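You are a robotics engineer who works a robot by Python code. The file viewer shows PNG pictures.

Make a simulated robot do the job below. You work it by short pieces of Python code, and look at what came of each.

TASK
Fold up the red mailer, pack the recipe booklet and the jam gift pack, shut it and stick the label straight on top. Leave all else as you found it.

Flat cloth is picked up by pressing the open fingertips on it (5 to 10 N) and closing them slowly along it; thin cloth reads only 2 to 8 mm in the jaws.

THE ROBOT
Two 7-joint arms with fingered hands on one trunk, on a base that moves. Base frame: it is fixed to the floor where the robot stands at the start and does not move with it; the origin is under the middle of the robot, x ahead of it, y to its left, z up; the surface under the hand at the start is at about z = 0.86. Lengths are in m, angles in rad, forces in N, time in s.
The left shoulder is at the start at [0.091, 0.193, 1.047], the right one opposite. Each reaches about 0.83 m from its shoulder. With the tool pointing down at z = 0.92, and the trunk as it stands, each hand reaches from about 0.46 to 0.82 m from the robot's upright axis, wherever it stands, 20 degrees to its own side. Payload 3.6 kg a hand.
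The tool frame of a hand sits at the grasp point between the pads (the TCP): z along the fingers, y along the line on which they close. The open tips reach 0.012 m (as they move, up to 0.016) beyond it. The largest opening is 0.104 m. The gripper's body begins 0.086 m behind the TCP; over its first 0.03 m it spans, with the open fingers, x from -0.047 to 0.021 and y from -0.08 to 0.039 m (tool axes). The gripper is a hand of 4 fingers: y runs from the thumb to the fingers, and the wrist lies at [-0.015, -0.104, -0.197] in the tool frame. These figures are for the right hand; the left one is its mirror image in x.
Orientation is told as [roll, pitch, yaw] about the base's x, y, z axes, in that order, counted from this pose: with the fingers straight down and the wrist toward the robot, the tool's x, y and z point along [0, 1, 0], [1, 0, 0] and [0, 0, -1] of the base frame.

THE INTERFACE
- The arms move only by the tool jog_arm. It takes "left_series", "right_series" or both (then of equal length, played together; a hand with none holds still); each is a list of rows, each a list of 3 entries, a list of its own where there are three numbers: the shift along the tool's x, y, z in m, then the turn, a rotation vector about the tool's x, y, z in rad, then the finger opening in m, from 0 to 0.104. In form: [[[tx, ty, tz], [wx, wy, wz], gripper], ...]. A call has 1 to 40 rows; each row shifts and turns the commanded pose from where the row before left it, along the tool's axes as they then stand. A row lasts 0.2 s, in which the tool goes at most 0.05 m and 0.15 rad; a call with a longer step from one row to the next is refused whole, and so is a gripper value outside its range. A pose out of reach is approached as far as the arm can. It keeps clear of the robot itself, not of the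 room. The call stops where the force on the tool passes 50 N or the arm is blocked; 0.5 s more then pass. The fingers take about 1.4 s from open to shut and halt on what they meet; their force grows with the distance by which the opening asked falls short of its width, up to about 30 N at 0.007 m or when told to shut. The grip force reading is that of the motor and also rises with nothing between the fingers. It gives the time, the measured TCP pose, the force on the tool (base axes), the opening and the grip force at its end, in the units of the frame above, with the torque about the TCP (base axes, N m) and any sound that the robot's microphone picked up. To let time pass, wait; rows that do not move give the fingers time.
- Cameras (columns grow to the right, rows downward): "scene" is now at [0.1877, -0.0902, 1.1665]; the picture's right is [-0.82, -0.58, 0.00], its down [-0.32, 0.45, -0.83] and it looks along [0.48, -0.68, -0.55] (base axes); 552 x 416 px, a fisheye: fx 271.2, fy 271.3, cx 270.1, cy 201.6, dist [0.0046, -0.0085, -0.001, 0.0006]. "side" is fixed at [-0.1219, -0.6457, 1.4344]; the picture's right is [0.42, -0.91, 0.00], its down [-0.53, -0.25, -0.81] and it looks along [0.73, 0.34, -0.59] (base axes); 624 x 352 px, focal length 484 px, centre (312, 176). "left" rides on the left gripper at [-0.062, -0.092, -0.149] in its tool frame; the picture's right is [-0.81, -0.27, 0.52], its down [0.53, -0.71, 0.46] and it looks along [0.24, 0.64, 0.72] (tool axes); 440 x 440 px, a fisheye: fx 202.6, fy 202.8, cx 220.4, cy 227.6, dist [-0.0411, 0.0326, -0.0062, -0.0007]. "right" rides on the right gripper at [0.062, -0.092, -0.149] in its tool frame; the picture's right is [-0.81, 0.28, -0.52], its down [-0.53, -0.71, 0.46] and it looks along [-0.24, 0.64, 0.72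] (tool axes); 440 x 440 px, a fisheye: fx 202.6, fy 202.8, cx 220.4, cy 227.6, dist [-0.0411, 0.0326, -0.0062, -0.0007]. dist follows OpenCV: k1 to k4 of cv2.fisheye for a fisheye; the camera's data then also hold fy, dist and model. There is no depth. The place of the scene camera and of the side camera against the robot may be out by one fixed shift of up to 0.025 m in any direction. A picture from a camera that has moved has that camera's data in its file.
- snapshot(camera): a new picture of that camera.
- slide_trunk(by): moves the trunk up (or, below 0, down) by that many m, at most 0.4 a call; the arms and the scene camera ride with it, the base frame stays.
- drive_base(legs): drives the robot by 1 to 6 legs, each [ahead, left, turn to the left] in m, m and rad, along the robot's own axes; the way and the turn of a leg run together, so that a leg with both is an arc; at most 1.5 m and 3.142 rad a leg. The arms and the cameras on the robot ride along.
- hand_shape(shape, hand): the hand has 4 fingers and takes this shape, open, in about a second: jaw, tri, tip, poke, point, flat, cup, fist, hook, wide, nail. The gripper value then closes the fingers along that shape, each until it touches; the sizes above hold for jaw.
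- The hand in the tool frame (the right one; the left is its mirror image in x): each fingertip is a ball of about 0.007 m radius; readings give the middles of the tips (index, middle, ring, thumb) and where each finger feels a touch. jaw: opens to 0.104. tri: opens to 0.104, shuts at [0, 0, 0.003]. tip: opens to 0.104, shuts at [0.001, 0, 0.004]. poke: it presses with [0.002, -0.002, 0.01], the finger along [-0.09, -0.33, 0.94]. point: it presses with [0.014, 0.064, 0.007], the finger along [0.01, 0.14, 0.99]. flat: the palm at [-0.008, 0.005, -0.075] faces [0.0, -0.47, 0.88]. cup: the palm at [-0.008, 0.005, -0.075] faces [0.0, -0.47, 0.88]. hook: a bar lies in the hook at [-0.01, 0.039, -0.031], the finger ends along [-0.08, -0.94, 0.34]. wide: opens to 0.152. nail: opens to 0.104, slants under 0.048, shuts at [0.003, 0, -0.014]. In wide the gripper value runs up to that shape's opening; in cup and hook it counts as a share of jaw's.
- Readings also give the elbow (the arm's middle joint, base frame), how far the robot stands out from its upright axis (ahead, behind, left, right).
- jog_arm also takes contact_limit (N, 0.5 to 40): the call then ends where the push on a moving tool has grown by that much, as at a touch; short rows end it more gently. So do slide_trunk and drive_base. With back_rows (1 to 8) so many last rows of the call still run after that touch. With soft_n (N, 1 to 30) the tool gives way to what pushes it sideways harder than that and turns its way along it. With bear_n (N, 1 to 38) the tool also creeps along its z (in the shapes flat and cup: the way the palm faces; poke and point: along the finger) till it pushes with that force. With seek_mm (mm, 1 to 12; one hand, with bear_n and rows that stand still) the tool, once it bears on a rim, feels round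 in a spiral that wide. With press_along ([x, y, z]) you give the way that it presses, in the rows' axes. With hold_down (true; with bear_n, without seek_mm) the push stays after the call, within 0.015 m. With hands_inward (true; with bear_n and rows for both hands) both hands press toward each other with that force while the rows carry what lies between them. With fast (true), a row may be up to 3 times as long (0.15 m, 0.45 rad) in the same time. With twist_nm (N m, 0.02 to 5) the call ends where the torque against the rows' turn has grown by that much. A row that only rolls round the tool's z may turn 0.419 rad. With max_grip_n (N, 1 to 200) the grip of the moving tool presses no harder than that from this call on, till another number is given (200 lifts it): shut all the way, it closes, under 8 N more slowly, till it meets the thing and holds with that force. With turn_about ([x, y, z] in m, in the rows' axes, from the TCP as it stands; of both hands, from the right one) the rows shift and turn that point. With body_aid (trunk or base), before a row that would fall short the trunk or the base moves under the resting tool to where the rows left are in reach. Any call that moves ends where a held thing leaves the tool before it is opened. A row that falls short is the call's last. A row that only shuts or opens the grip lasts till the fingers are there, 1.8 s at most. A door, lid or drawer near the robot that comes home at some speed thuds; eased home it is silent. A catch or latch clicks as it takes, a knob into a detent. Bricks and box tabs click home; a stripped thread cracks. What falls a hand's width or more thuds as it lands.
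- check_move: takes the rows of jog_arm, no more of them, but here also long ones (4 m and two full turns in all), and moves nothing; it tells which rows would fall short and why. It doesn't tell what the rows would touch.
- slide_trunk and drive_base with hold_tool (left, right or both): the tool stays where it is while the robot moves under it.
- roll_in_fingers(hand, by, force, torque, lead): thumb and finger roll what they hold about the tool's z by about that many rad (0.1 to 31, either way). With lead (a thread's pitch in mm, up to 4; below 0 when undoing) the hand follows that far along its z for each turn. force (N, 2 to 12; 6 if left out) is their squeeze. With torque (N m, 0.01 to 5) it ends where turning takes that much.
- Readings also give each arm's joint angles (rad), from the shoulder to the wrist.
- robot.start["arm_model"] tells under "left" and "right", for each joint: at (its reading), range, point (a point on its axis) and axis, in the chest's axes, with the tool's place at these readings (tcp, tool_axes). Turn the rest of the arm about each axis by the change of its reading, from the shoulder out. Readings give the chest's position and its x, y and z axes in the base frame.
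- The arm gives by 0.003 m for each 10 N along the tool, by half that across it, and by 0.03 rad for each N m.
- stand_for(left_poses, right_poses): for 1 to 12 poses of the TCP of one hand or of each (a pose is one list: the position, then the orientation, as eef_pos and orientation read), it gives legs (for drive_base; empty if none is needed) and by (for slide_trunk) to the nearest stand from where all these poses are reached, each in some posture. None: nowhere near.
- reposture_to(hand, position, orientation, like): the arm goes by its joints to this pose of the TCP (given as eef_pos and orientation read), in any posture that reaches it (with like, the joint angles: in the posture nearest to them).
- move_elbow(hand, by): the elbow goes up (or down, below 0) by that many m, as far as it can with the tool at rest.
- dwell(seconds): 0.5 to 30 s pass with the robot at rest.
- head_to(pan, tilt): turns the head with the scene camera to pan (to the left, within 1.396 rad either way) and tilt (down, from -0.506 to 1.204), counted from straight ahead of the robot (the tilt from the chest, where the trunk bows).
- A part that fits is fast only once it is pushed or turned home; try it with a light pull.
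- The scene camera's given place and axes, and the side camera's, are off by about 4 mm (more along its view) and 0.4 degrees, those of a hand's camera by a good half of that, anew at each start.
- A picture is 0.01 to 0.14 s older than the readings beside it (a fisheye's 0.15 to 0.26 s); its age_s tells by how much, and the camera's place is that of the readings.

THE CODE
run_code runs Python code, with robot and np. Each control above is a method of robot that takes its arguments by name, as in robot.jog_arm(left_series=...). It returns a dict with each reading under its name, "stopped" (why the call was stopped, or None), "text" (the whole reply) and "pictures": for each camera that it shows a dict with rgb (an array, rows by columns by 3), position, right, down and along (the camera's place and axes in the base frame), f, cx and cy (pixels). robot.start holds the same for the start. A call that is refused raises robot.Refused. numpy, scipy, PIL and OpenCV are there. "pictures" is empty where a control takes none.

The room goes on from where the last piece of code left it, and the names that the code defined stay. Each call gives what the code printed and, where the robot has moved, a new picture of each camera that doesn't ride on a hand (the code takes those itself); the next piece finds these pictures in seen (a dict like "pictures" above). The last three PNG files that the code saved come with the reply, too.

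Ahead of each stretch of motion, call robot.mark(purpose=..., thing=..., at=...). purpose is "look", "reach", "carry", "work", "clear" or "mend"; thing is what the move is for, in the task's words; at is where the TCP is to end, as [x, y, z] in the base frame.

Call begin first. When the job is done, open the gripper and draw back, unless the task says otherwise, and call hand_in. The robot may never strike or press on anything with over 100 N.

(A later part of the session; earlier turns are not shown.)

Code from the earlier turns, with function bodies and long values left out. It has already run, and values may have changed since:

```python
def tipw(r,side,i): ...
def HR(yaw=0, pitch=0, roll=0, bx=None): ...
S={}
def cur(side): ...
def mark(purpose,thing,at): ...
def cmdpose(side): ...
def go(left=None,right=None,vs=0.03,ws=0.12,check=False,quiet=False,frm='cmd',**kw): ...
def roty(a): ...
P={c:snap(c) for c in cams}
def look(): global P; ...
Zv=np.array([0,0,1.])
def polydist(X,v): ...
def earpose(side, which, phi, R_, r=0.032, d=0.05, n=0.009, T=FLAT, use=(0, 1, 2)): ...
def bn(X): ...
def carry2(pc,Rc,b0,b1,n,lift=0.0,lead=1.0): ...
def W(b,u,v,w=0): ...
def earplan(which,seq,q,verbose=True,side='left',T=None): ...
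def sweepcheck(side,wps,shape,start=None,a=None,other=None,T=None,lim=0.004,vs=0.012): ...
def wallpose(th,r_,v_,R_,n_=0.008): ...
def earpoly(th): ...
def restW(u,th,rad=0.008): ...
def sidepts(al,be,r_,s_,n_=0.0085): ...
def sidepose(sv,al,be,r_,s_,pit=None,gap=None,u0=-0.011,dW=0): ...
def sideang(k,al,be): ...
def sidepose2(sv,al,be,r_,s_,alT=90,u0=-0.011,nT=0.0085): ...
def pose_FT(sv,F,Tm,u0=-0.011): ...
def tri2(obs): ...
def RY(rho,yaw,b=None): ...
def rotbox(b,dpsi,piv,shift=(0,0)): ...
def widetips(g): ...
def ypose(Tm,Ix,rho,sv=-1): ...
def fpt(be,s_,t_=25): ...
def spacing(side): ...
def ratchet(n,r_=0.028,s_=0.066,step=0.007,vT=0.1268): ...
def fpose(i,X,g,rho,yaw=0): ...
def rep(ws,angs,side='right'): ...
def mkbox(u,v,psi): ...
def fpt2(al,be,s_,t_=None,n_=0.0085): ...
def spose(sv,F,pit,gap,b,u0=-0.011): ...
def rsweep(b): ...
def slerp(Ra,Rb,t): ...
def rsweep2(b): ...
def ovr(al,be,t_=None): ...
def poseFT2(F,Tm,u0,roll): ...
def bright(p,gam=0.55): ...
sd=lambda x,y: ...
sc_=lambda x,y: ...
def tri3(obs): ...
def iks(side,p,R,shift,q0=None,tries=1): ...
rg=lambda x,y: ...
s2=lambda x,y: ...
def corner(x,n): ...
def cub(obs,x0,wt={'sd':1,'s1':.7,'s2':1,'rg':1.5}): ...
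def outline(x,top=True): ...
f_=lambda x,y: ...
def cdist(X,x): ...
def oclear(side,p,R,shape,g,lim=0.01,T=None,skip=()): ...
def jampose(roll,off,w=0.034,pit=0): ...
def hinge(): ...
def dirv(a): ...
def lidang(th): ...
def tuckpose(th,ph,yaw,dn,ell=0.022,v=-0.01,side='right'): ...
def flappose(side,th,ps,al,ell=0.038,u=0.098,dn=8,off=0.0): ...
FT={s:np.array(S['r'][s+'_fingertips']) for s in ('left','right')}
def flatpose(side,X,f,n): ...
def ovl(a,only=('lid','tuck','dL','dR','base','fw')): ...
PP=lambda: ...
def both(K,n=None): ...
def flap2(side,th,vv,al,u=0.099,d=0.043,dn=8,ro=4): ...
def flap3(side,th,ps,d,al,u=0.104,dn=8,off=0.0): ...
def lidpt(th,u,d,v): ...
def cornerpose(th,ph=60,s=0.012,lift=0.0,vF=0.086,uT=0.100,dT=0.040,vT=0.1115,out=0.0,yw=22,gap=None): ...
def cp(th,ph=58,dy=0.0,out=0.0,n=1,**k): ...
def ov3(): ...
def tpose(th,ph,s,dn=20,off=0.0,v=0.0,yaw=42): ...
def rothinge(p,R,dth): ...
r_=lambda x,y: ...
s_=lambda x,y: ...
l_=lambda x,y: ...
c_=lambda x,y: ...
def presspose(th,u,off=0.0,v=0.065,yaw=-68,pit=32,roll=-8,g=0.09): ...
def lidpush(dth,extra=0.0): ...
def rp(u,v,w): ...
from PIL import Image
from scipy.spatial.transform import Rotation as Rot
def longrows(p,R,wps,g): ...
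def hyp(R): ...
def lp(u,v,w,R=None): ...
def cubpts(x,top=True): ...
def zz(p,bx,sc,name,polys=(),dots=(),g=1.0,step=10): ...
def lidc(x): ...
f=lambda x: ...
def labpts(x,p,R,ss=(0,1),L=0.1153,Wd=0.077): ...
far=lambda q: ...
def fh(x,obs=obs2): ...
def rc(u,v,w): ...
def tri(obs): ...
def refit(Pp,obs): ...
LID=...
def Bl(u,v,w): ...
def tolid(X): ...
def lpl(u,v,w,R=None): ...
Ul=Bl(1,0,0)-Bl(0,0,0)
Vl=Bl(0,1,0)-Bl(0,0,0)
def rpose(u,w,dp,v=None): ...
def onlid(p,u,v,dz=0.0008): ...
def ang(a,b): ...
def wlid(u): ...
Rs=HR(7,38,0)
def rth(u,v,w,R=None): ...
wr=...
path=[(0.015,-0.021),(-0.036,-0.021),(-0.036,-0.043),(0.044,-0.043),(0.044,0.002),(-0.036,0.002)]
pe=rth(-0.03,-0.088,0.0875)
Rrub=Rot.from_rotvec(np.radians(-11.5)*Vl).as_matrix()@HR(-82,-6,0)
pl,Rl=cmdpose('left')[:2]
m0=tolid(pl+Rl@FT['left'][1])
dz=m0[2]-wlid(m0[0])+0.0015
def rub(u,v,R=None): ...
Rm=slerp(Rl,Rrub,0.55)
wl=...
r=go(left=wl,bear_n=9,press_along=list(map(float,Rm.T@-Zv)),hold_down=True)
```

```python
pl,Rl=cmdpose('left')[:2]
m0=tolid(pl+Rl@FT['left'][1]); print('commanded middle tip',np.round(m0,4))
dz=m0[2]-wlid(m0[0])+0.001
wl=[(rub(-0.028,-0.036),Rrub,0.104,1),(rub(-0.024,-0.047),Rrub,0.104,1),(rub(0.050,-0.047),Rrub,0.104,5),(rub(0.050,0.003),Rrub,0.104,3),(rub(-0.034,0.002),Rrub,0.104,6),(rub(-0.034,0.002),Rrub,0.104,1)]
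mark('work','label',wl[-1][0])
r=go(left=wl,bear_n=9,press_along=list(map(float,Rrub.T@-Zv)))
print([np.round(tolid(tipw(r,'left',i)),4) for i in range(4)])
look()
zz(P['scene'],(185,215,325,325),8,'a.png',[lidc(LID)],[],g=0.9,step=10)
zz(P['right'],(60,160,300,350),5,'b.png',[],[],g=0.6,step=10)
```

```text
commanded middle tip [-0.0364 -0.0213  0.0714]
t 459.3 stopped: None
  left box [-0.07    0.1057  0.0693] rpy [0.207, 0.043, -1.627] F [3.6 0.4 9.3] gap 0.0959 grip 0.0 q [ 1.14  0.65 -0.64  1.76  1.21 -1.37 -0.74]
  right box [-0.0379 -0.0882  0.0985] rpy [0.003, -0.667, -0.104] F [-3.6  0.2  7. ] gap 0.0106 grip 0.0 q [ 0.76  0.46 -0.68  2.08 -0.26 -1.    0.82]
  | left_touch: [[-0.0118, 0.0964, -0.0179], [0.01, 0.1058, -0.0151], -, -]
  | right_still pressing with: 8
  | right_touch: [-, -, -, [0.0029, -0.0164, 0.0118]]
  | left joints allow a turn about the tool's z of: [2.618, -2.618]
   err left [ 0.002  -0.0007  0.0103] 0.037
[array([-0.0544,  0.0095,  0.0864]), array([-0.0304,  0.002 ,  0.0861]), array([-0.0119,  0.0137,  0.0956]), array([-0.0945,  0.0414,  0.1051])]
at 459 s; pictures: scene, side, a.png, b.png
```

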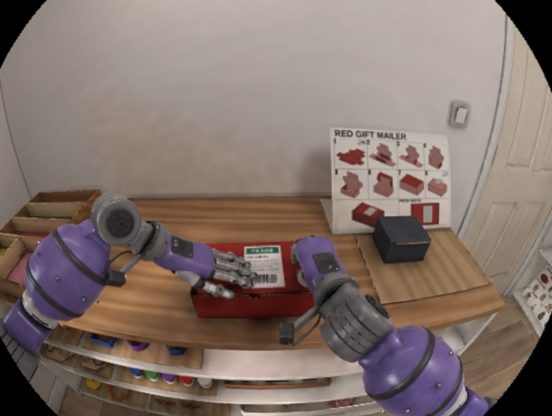

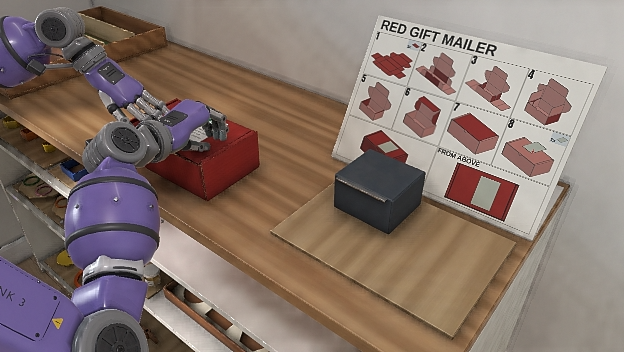

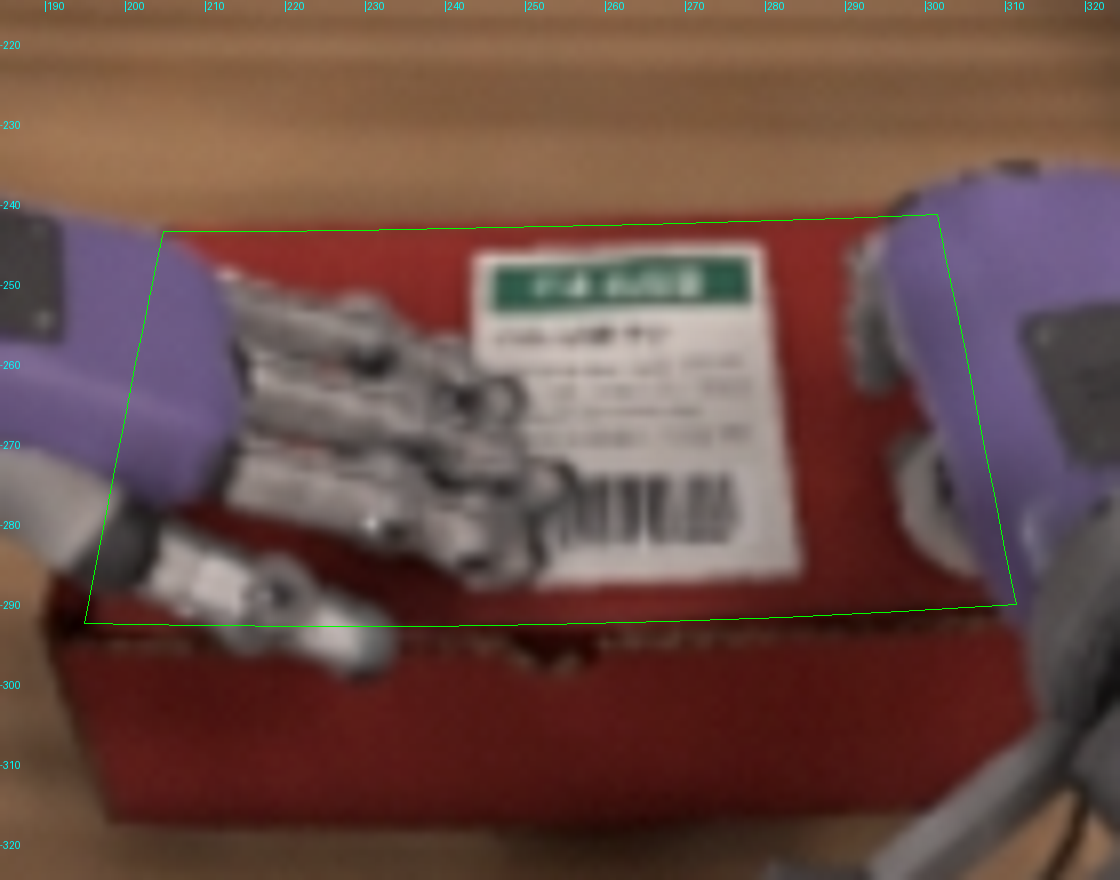

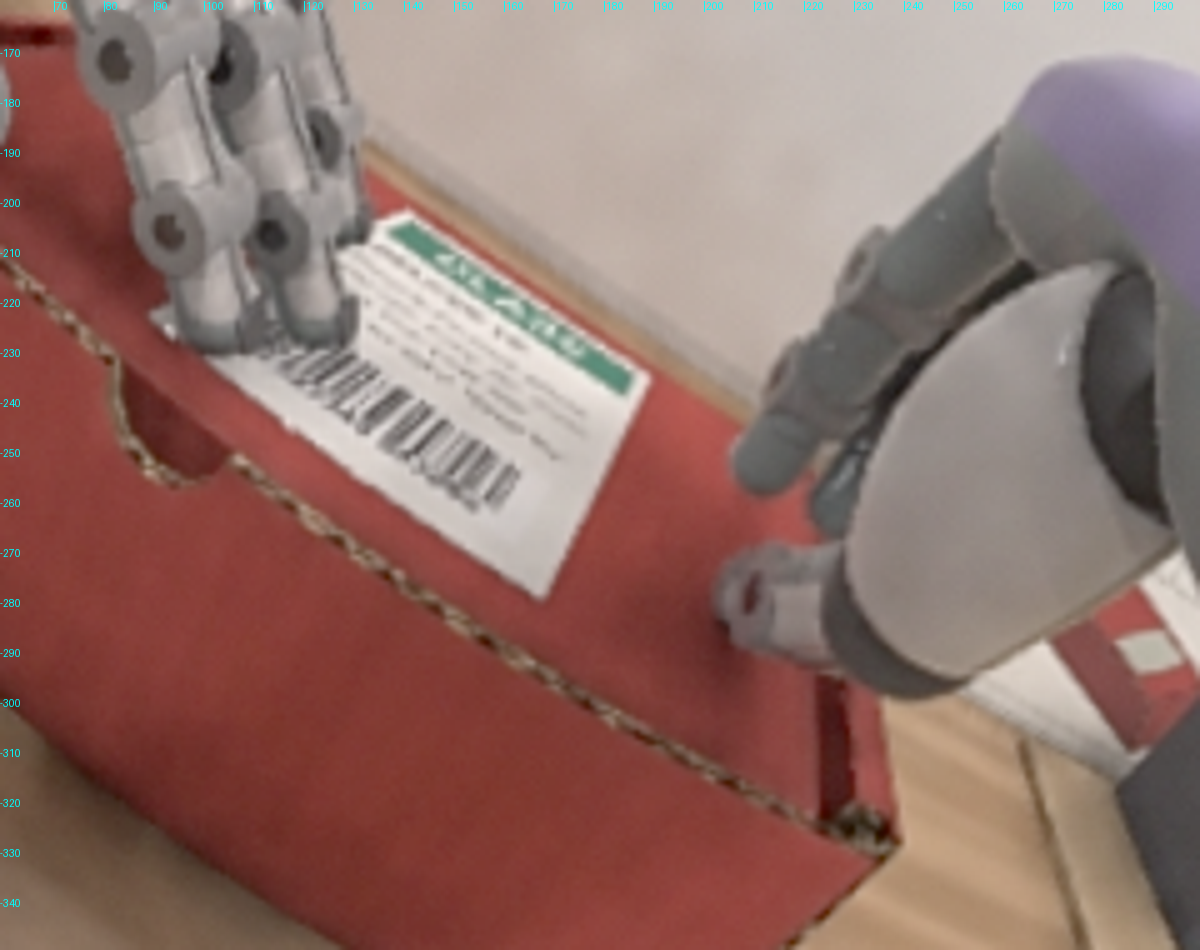

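```python
pl,Rl=cur('left')[:2]; pr_,Rr_=cur('right')[:2]
RlE=HR(-60,15,0); RrE=HR(20,38,0)
plE=Bl(-0.085,0.215,0.17); prE=Bl(-0.085,-0.255,0.19)
wl=[(pl+0.022*Zv,Rl,0.104,2),(pl+0.06*Zv+0.03*Vl,slerp(Rl,RlE,0.35),0.104,2),(plE,RlE,0.104,5)]
wr=[(pr_+0.022*Zv,Rr_,0.011,2),(pr_+0.06*Zv-0.04*Vl-0.012*Ul,slerp(Rr_,RrE,0.3),0.04,2),(prE,RrE,0.104,5)]
print(oclear('right',prE,RrE,'jaw',0.104,0.04,skip=('jam',)))
go(left=wl,right=wr,frm='cur',check=True)
mark('clear','red mailer',prE)
r=go(left=wl,right=wr,frm='cur')
look(); P11=dict(P)
zz(P['scene'],(180,225,330,328),8,'a.png',[],[],g=0.8,step=10)
zz(P['side'],(105,85,275,210),7,'b.png',[],[],g=0.8,step=10)
Image.fromarray(np.hstack([P['left']['rgb'],P['right']['rgb']])).resize((1700,850),Image.LANCZOS).save('c.png')
```

```text
9 rows: every row is in reach
left 
t 461.6 stopped: None
  left box [-0.1019  0.2118  0.1678] rpy [0.007, -0.228, -1.288] F [-1.  -0.  -0.1] gap 0.0959 grip 0.0 q [ 0.94  0.95 -0.2   1.87  1.6  -1.33 -0.55]
  right box [-0.0963 -0.254   0.1857] rpy [0.0, -0.663, 0.118] F [ 0.1 -0.1 -0.5] gap 0.0969 grip 0.1 q [ 0.43  1.31 -0.17  2.28  0.45 -0.46  0.86]
  | left joints allow a turn about the tool's z of: [2.618, -3.142]
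  | right joints allow a turn about the tool's z of: [1.571, -0.175]
   err left [-0.0006 -0.0024 -0.0022] 0.036
   err right [ 0.0011  0.0018 -0.0043] 0.003
at 462 s; pictures: scene, side, a.png, b.png, c.png
```

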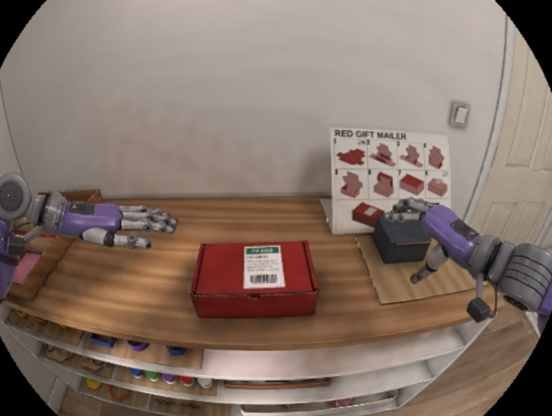

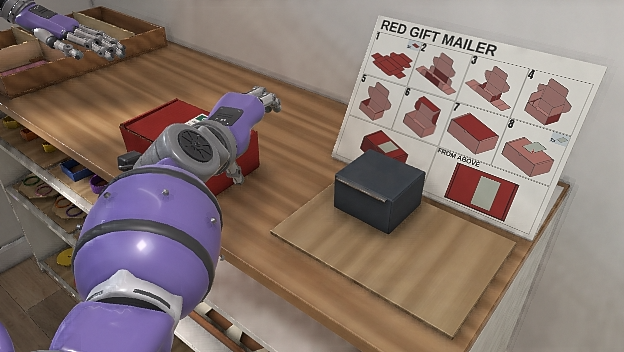

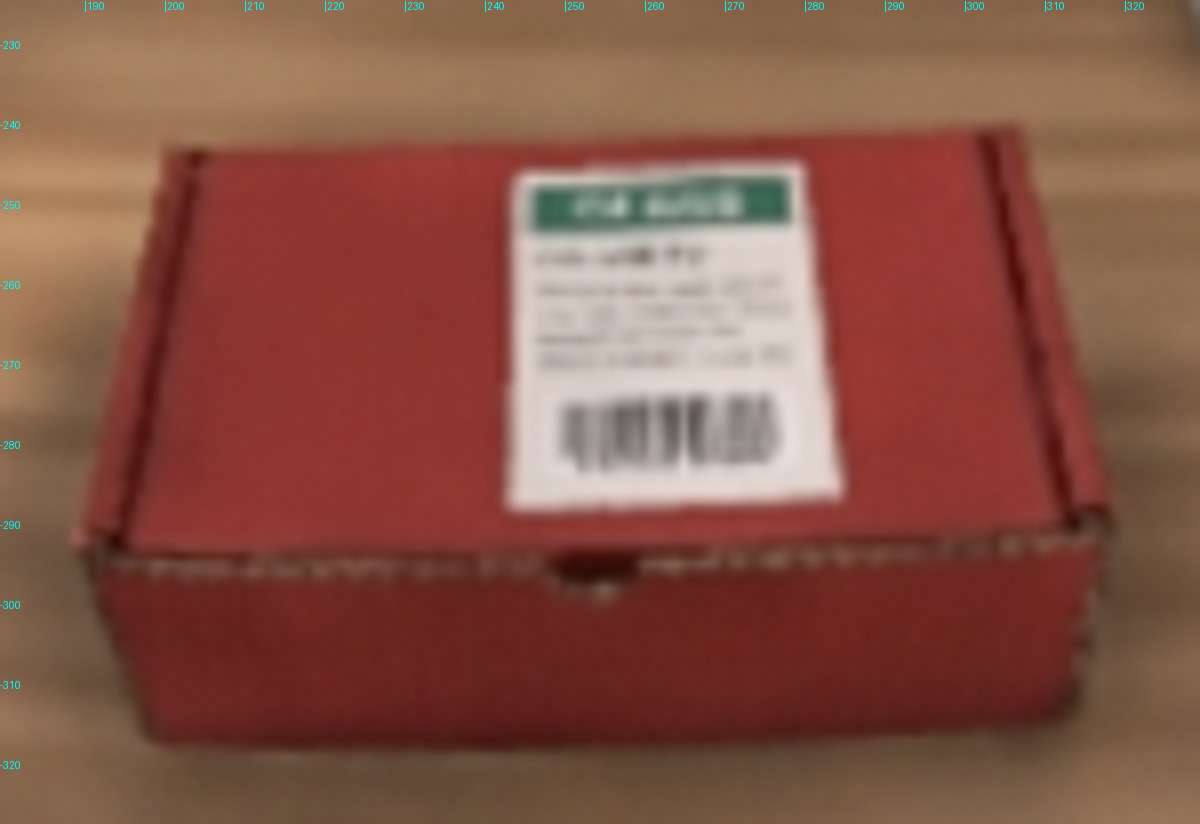

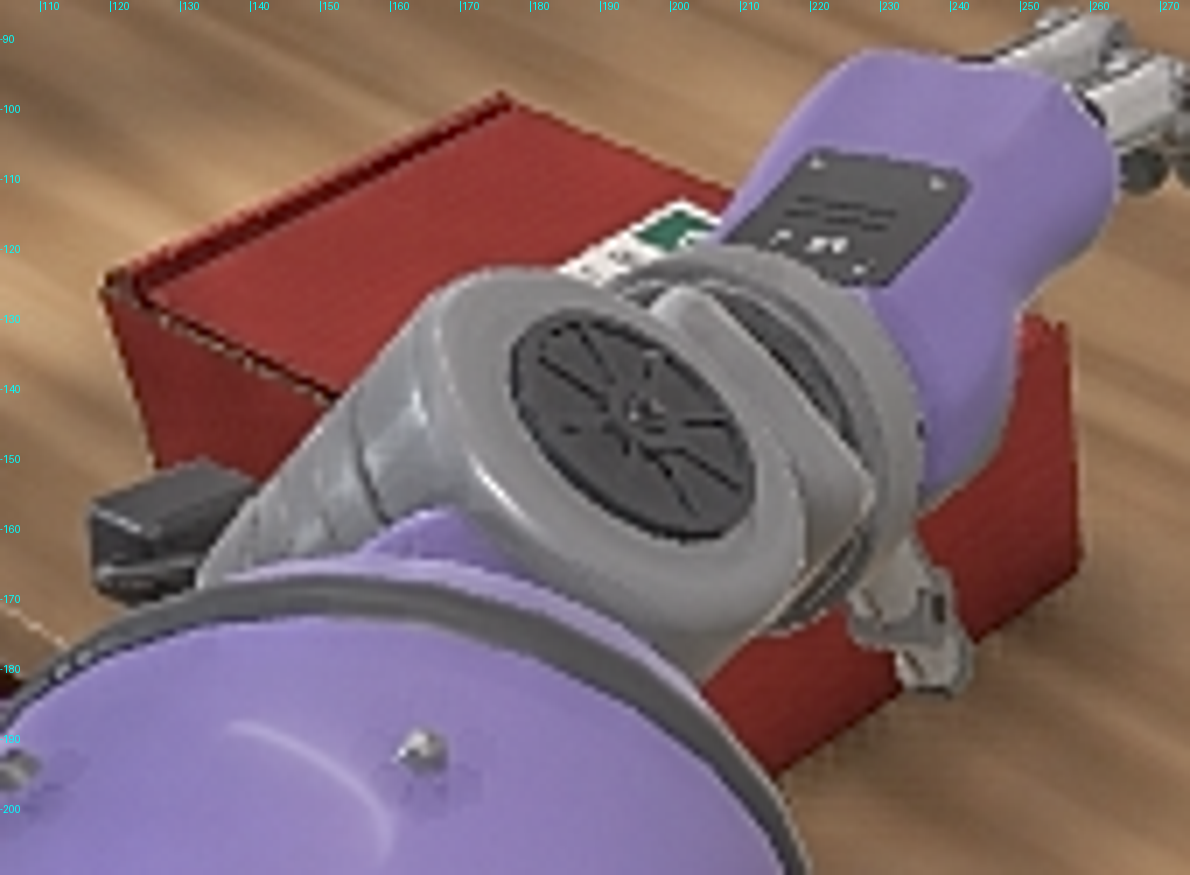

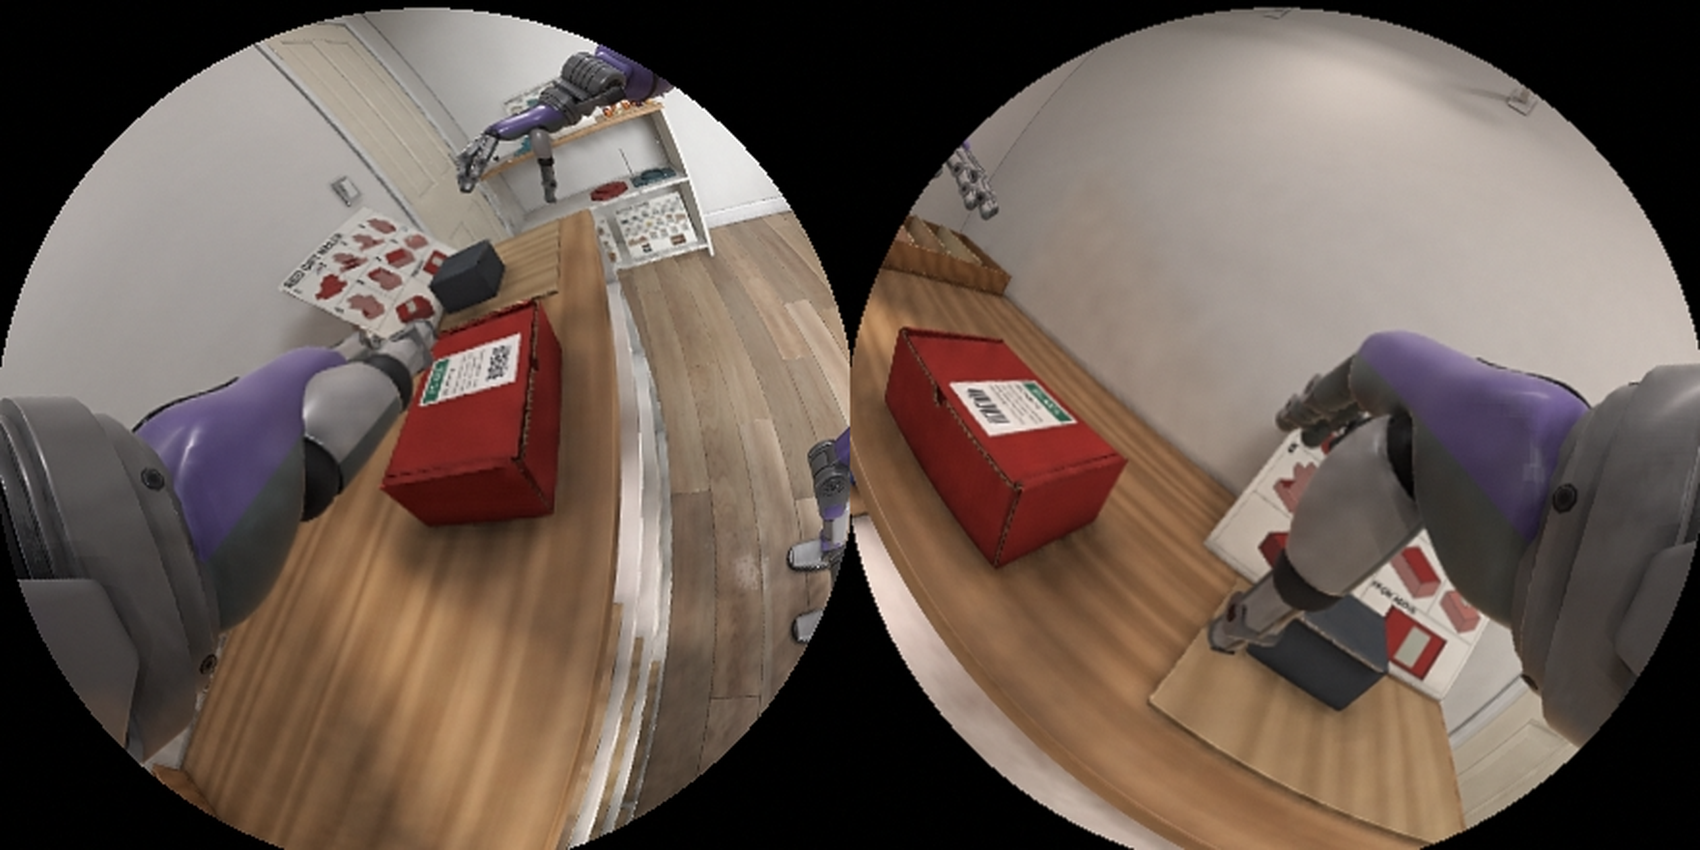

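```python
S['r']=robot.dwell(seconds=3); print([l for l in S['r']['text'].split('\n') if 'sound' in l.lower() or 'touch' in l.lower()])
look()
p=P['scene']
lab=[onlid(p,*x) for x in ((242.6,288.3),(284.9,286.6),(279.8,244.4),(243.5,245.7))]
ld=[onlid(p,*x,dz=0) for x in ((195.2,292.8),(311.7,290.4),(302,240.6),(205,243.2))]
print(np.round(lab,4)); print(np.round(ld,4))
f=lambda c:(ang(c[0],c[3]),ang(c[1],c[2]),round(ang(c[1],c[0])-90,2),round(ang(c[2],c[3])-90,2))
print('label edges',f(lab),'lid edges',f(ld))
d=np.abs(P['side']['rgb'].astype(float)-P11['side']['rgb']); print('change while waiting',d[90:135,115:200].mean())
s0=robot.start['pictures']['side']['rgb']
Image.fromarray(np.vstack([s0,P['side']['rgb']])).resize((1123,1267),Image.LANCZOS).save('a.png')
zz(P['right'],(10,160,155,300),8,'b.png',[],[],g=0.7)
zz(P['left'],(190,145,305,280),8,'c.png',[],[],g=0.7)
```

```text
[]
[[-0.0591  0.0191  0.0805]
 [-0.0579 -0.0593  0.0806]
 [ 0.0614 -0.0583  0.0838]
 [ 0.0602  0.0208  0.0838]]
[[-0.07    0.1075  0.0794]
 [-0.07   -0.1081  0.0794]
 [ 0.0723 -0.1089  0.0833]
 [ 0.0709  0.1078  0.0832]]
label edges (0.81, 0.46, 0.86, 0.86) lid edges (0.12, -0.33, 0.0, 0.36)
change while waiting 1.2882788671023966
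at 468 s; pictures: scene, side, a.png, b.png, c.png
```

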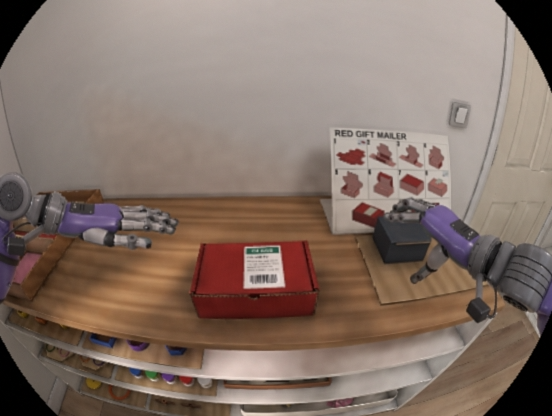

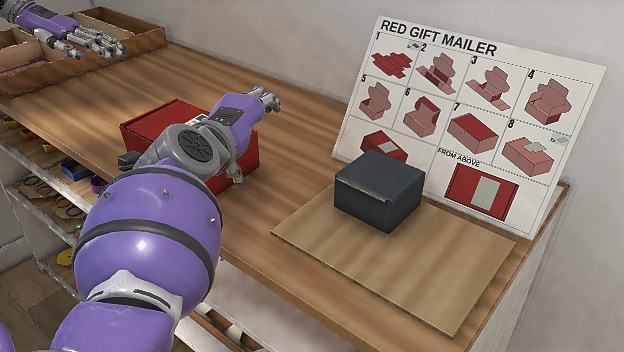

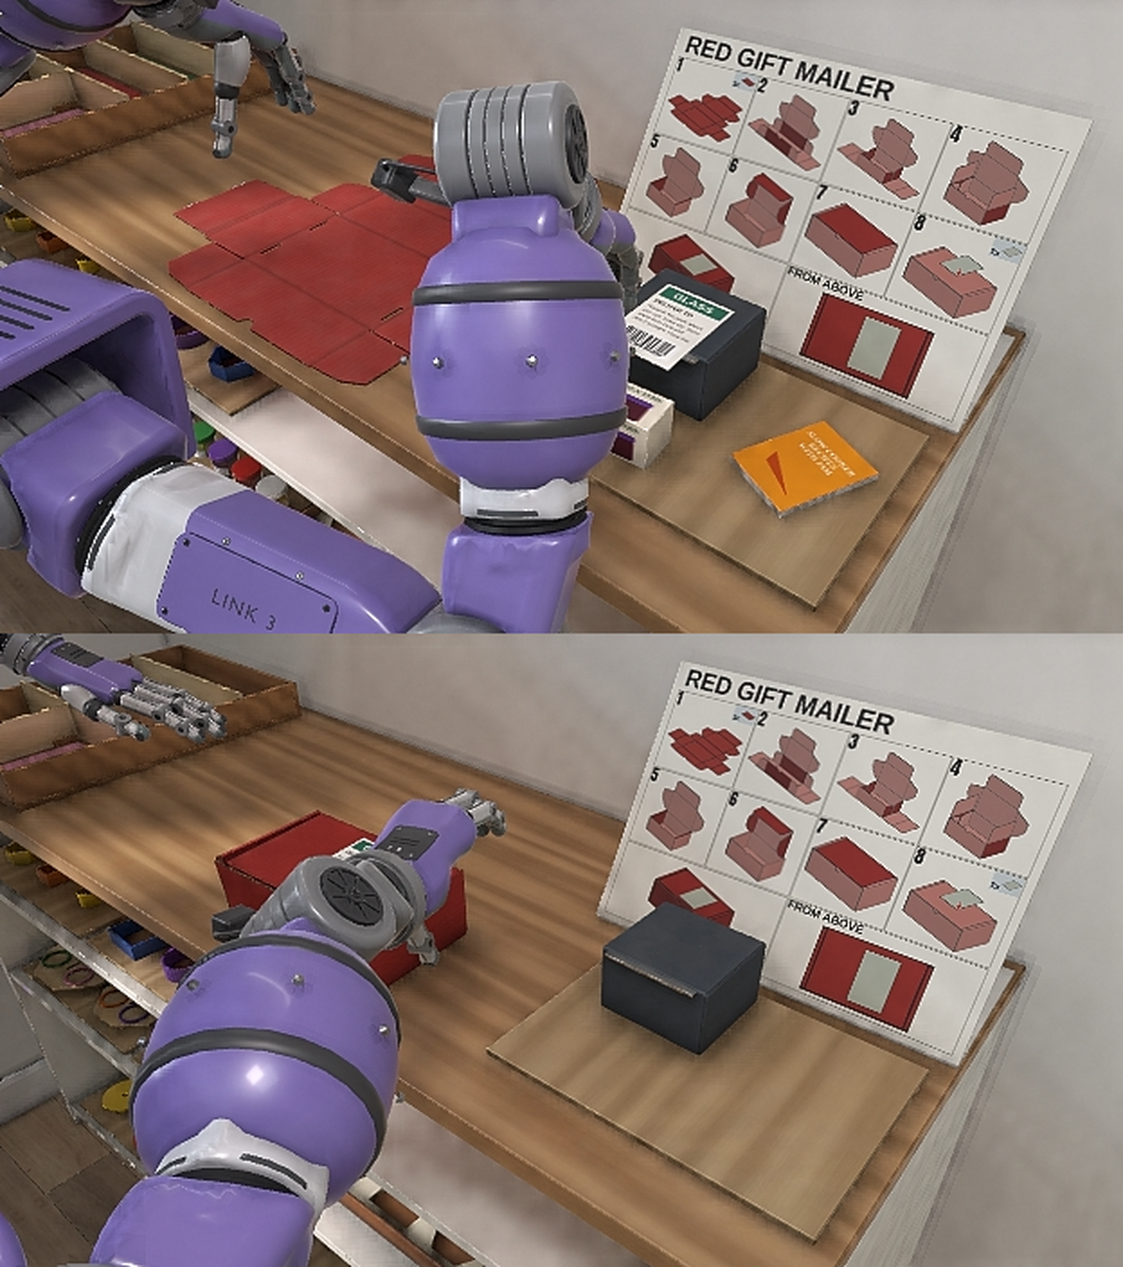

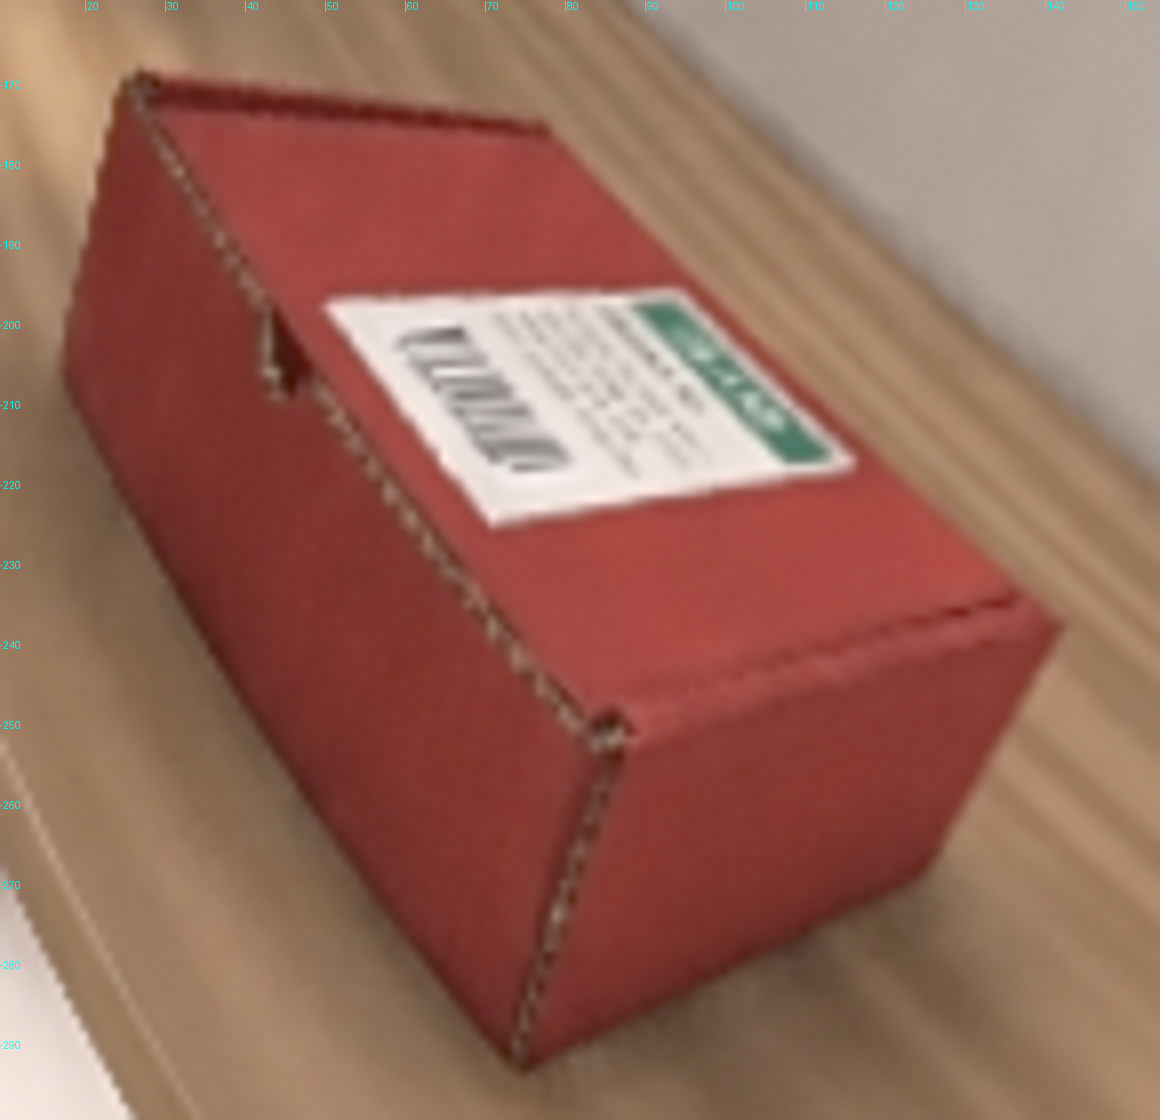

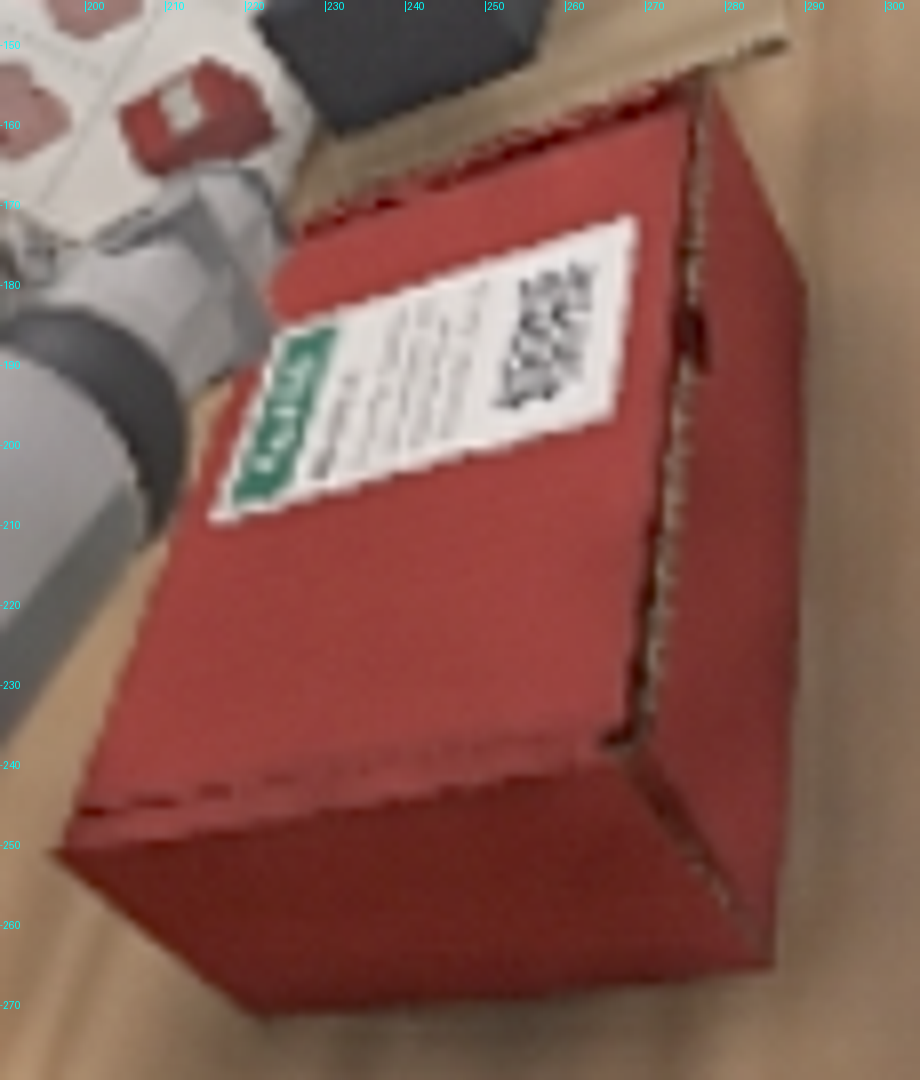

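Request:
hand_in()

```text
Handed in.
```

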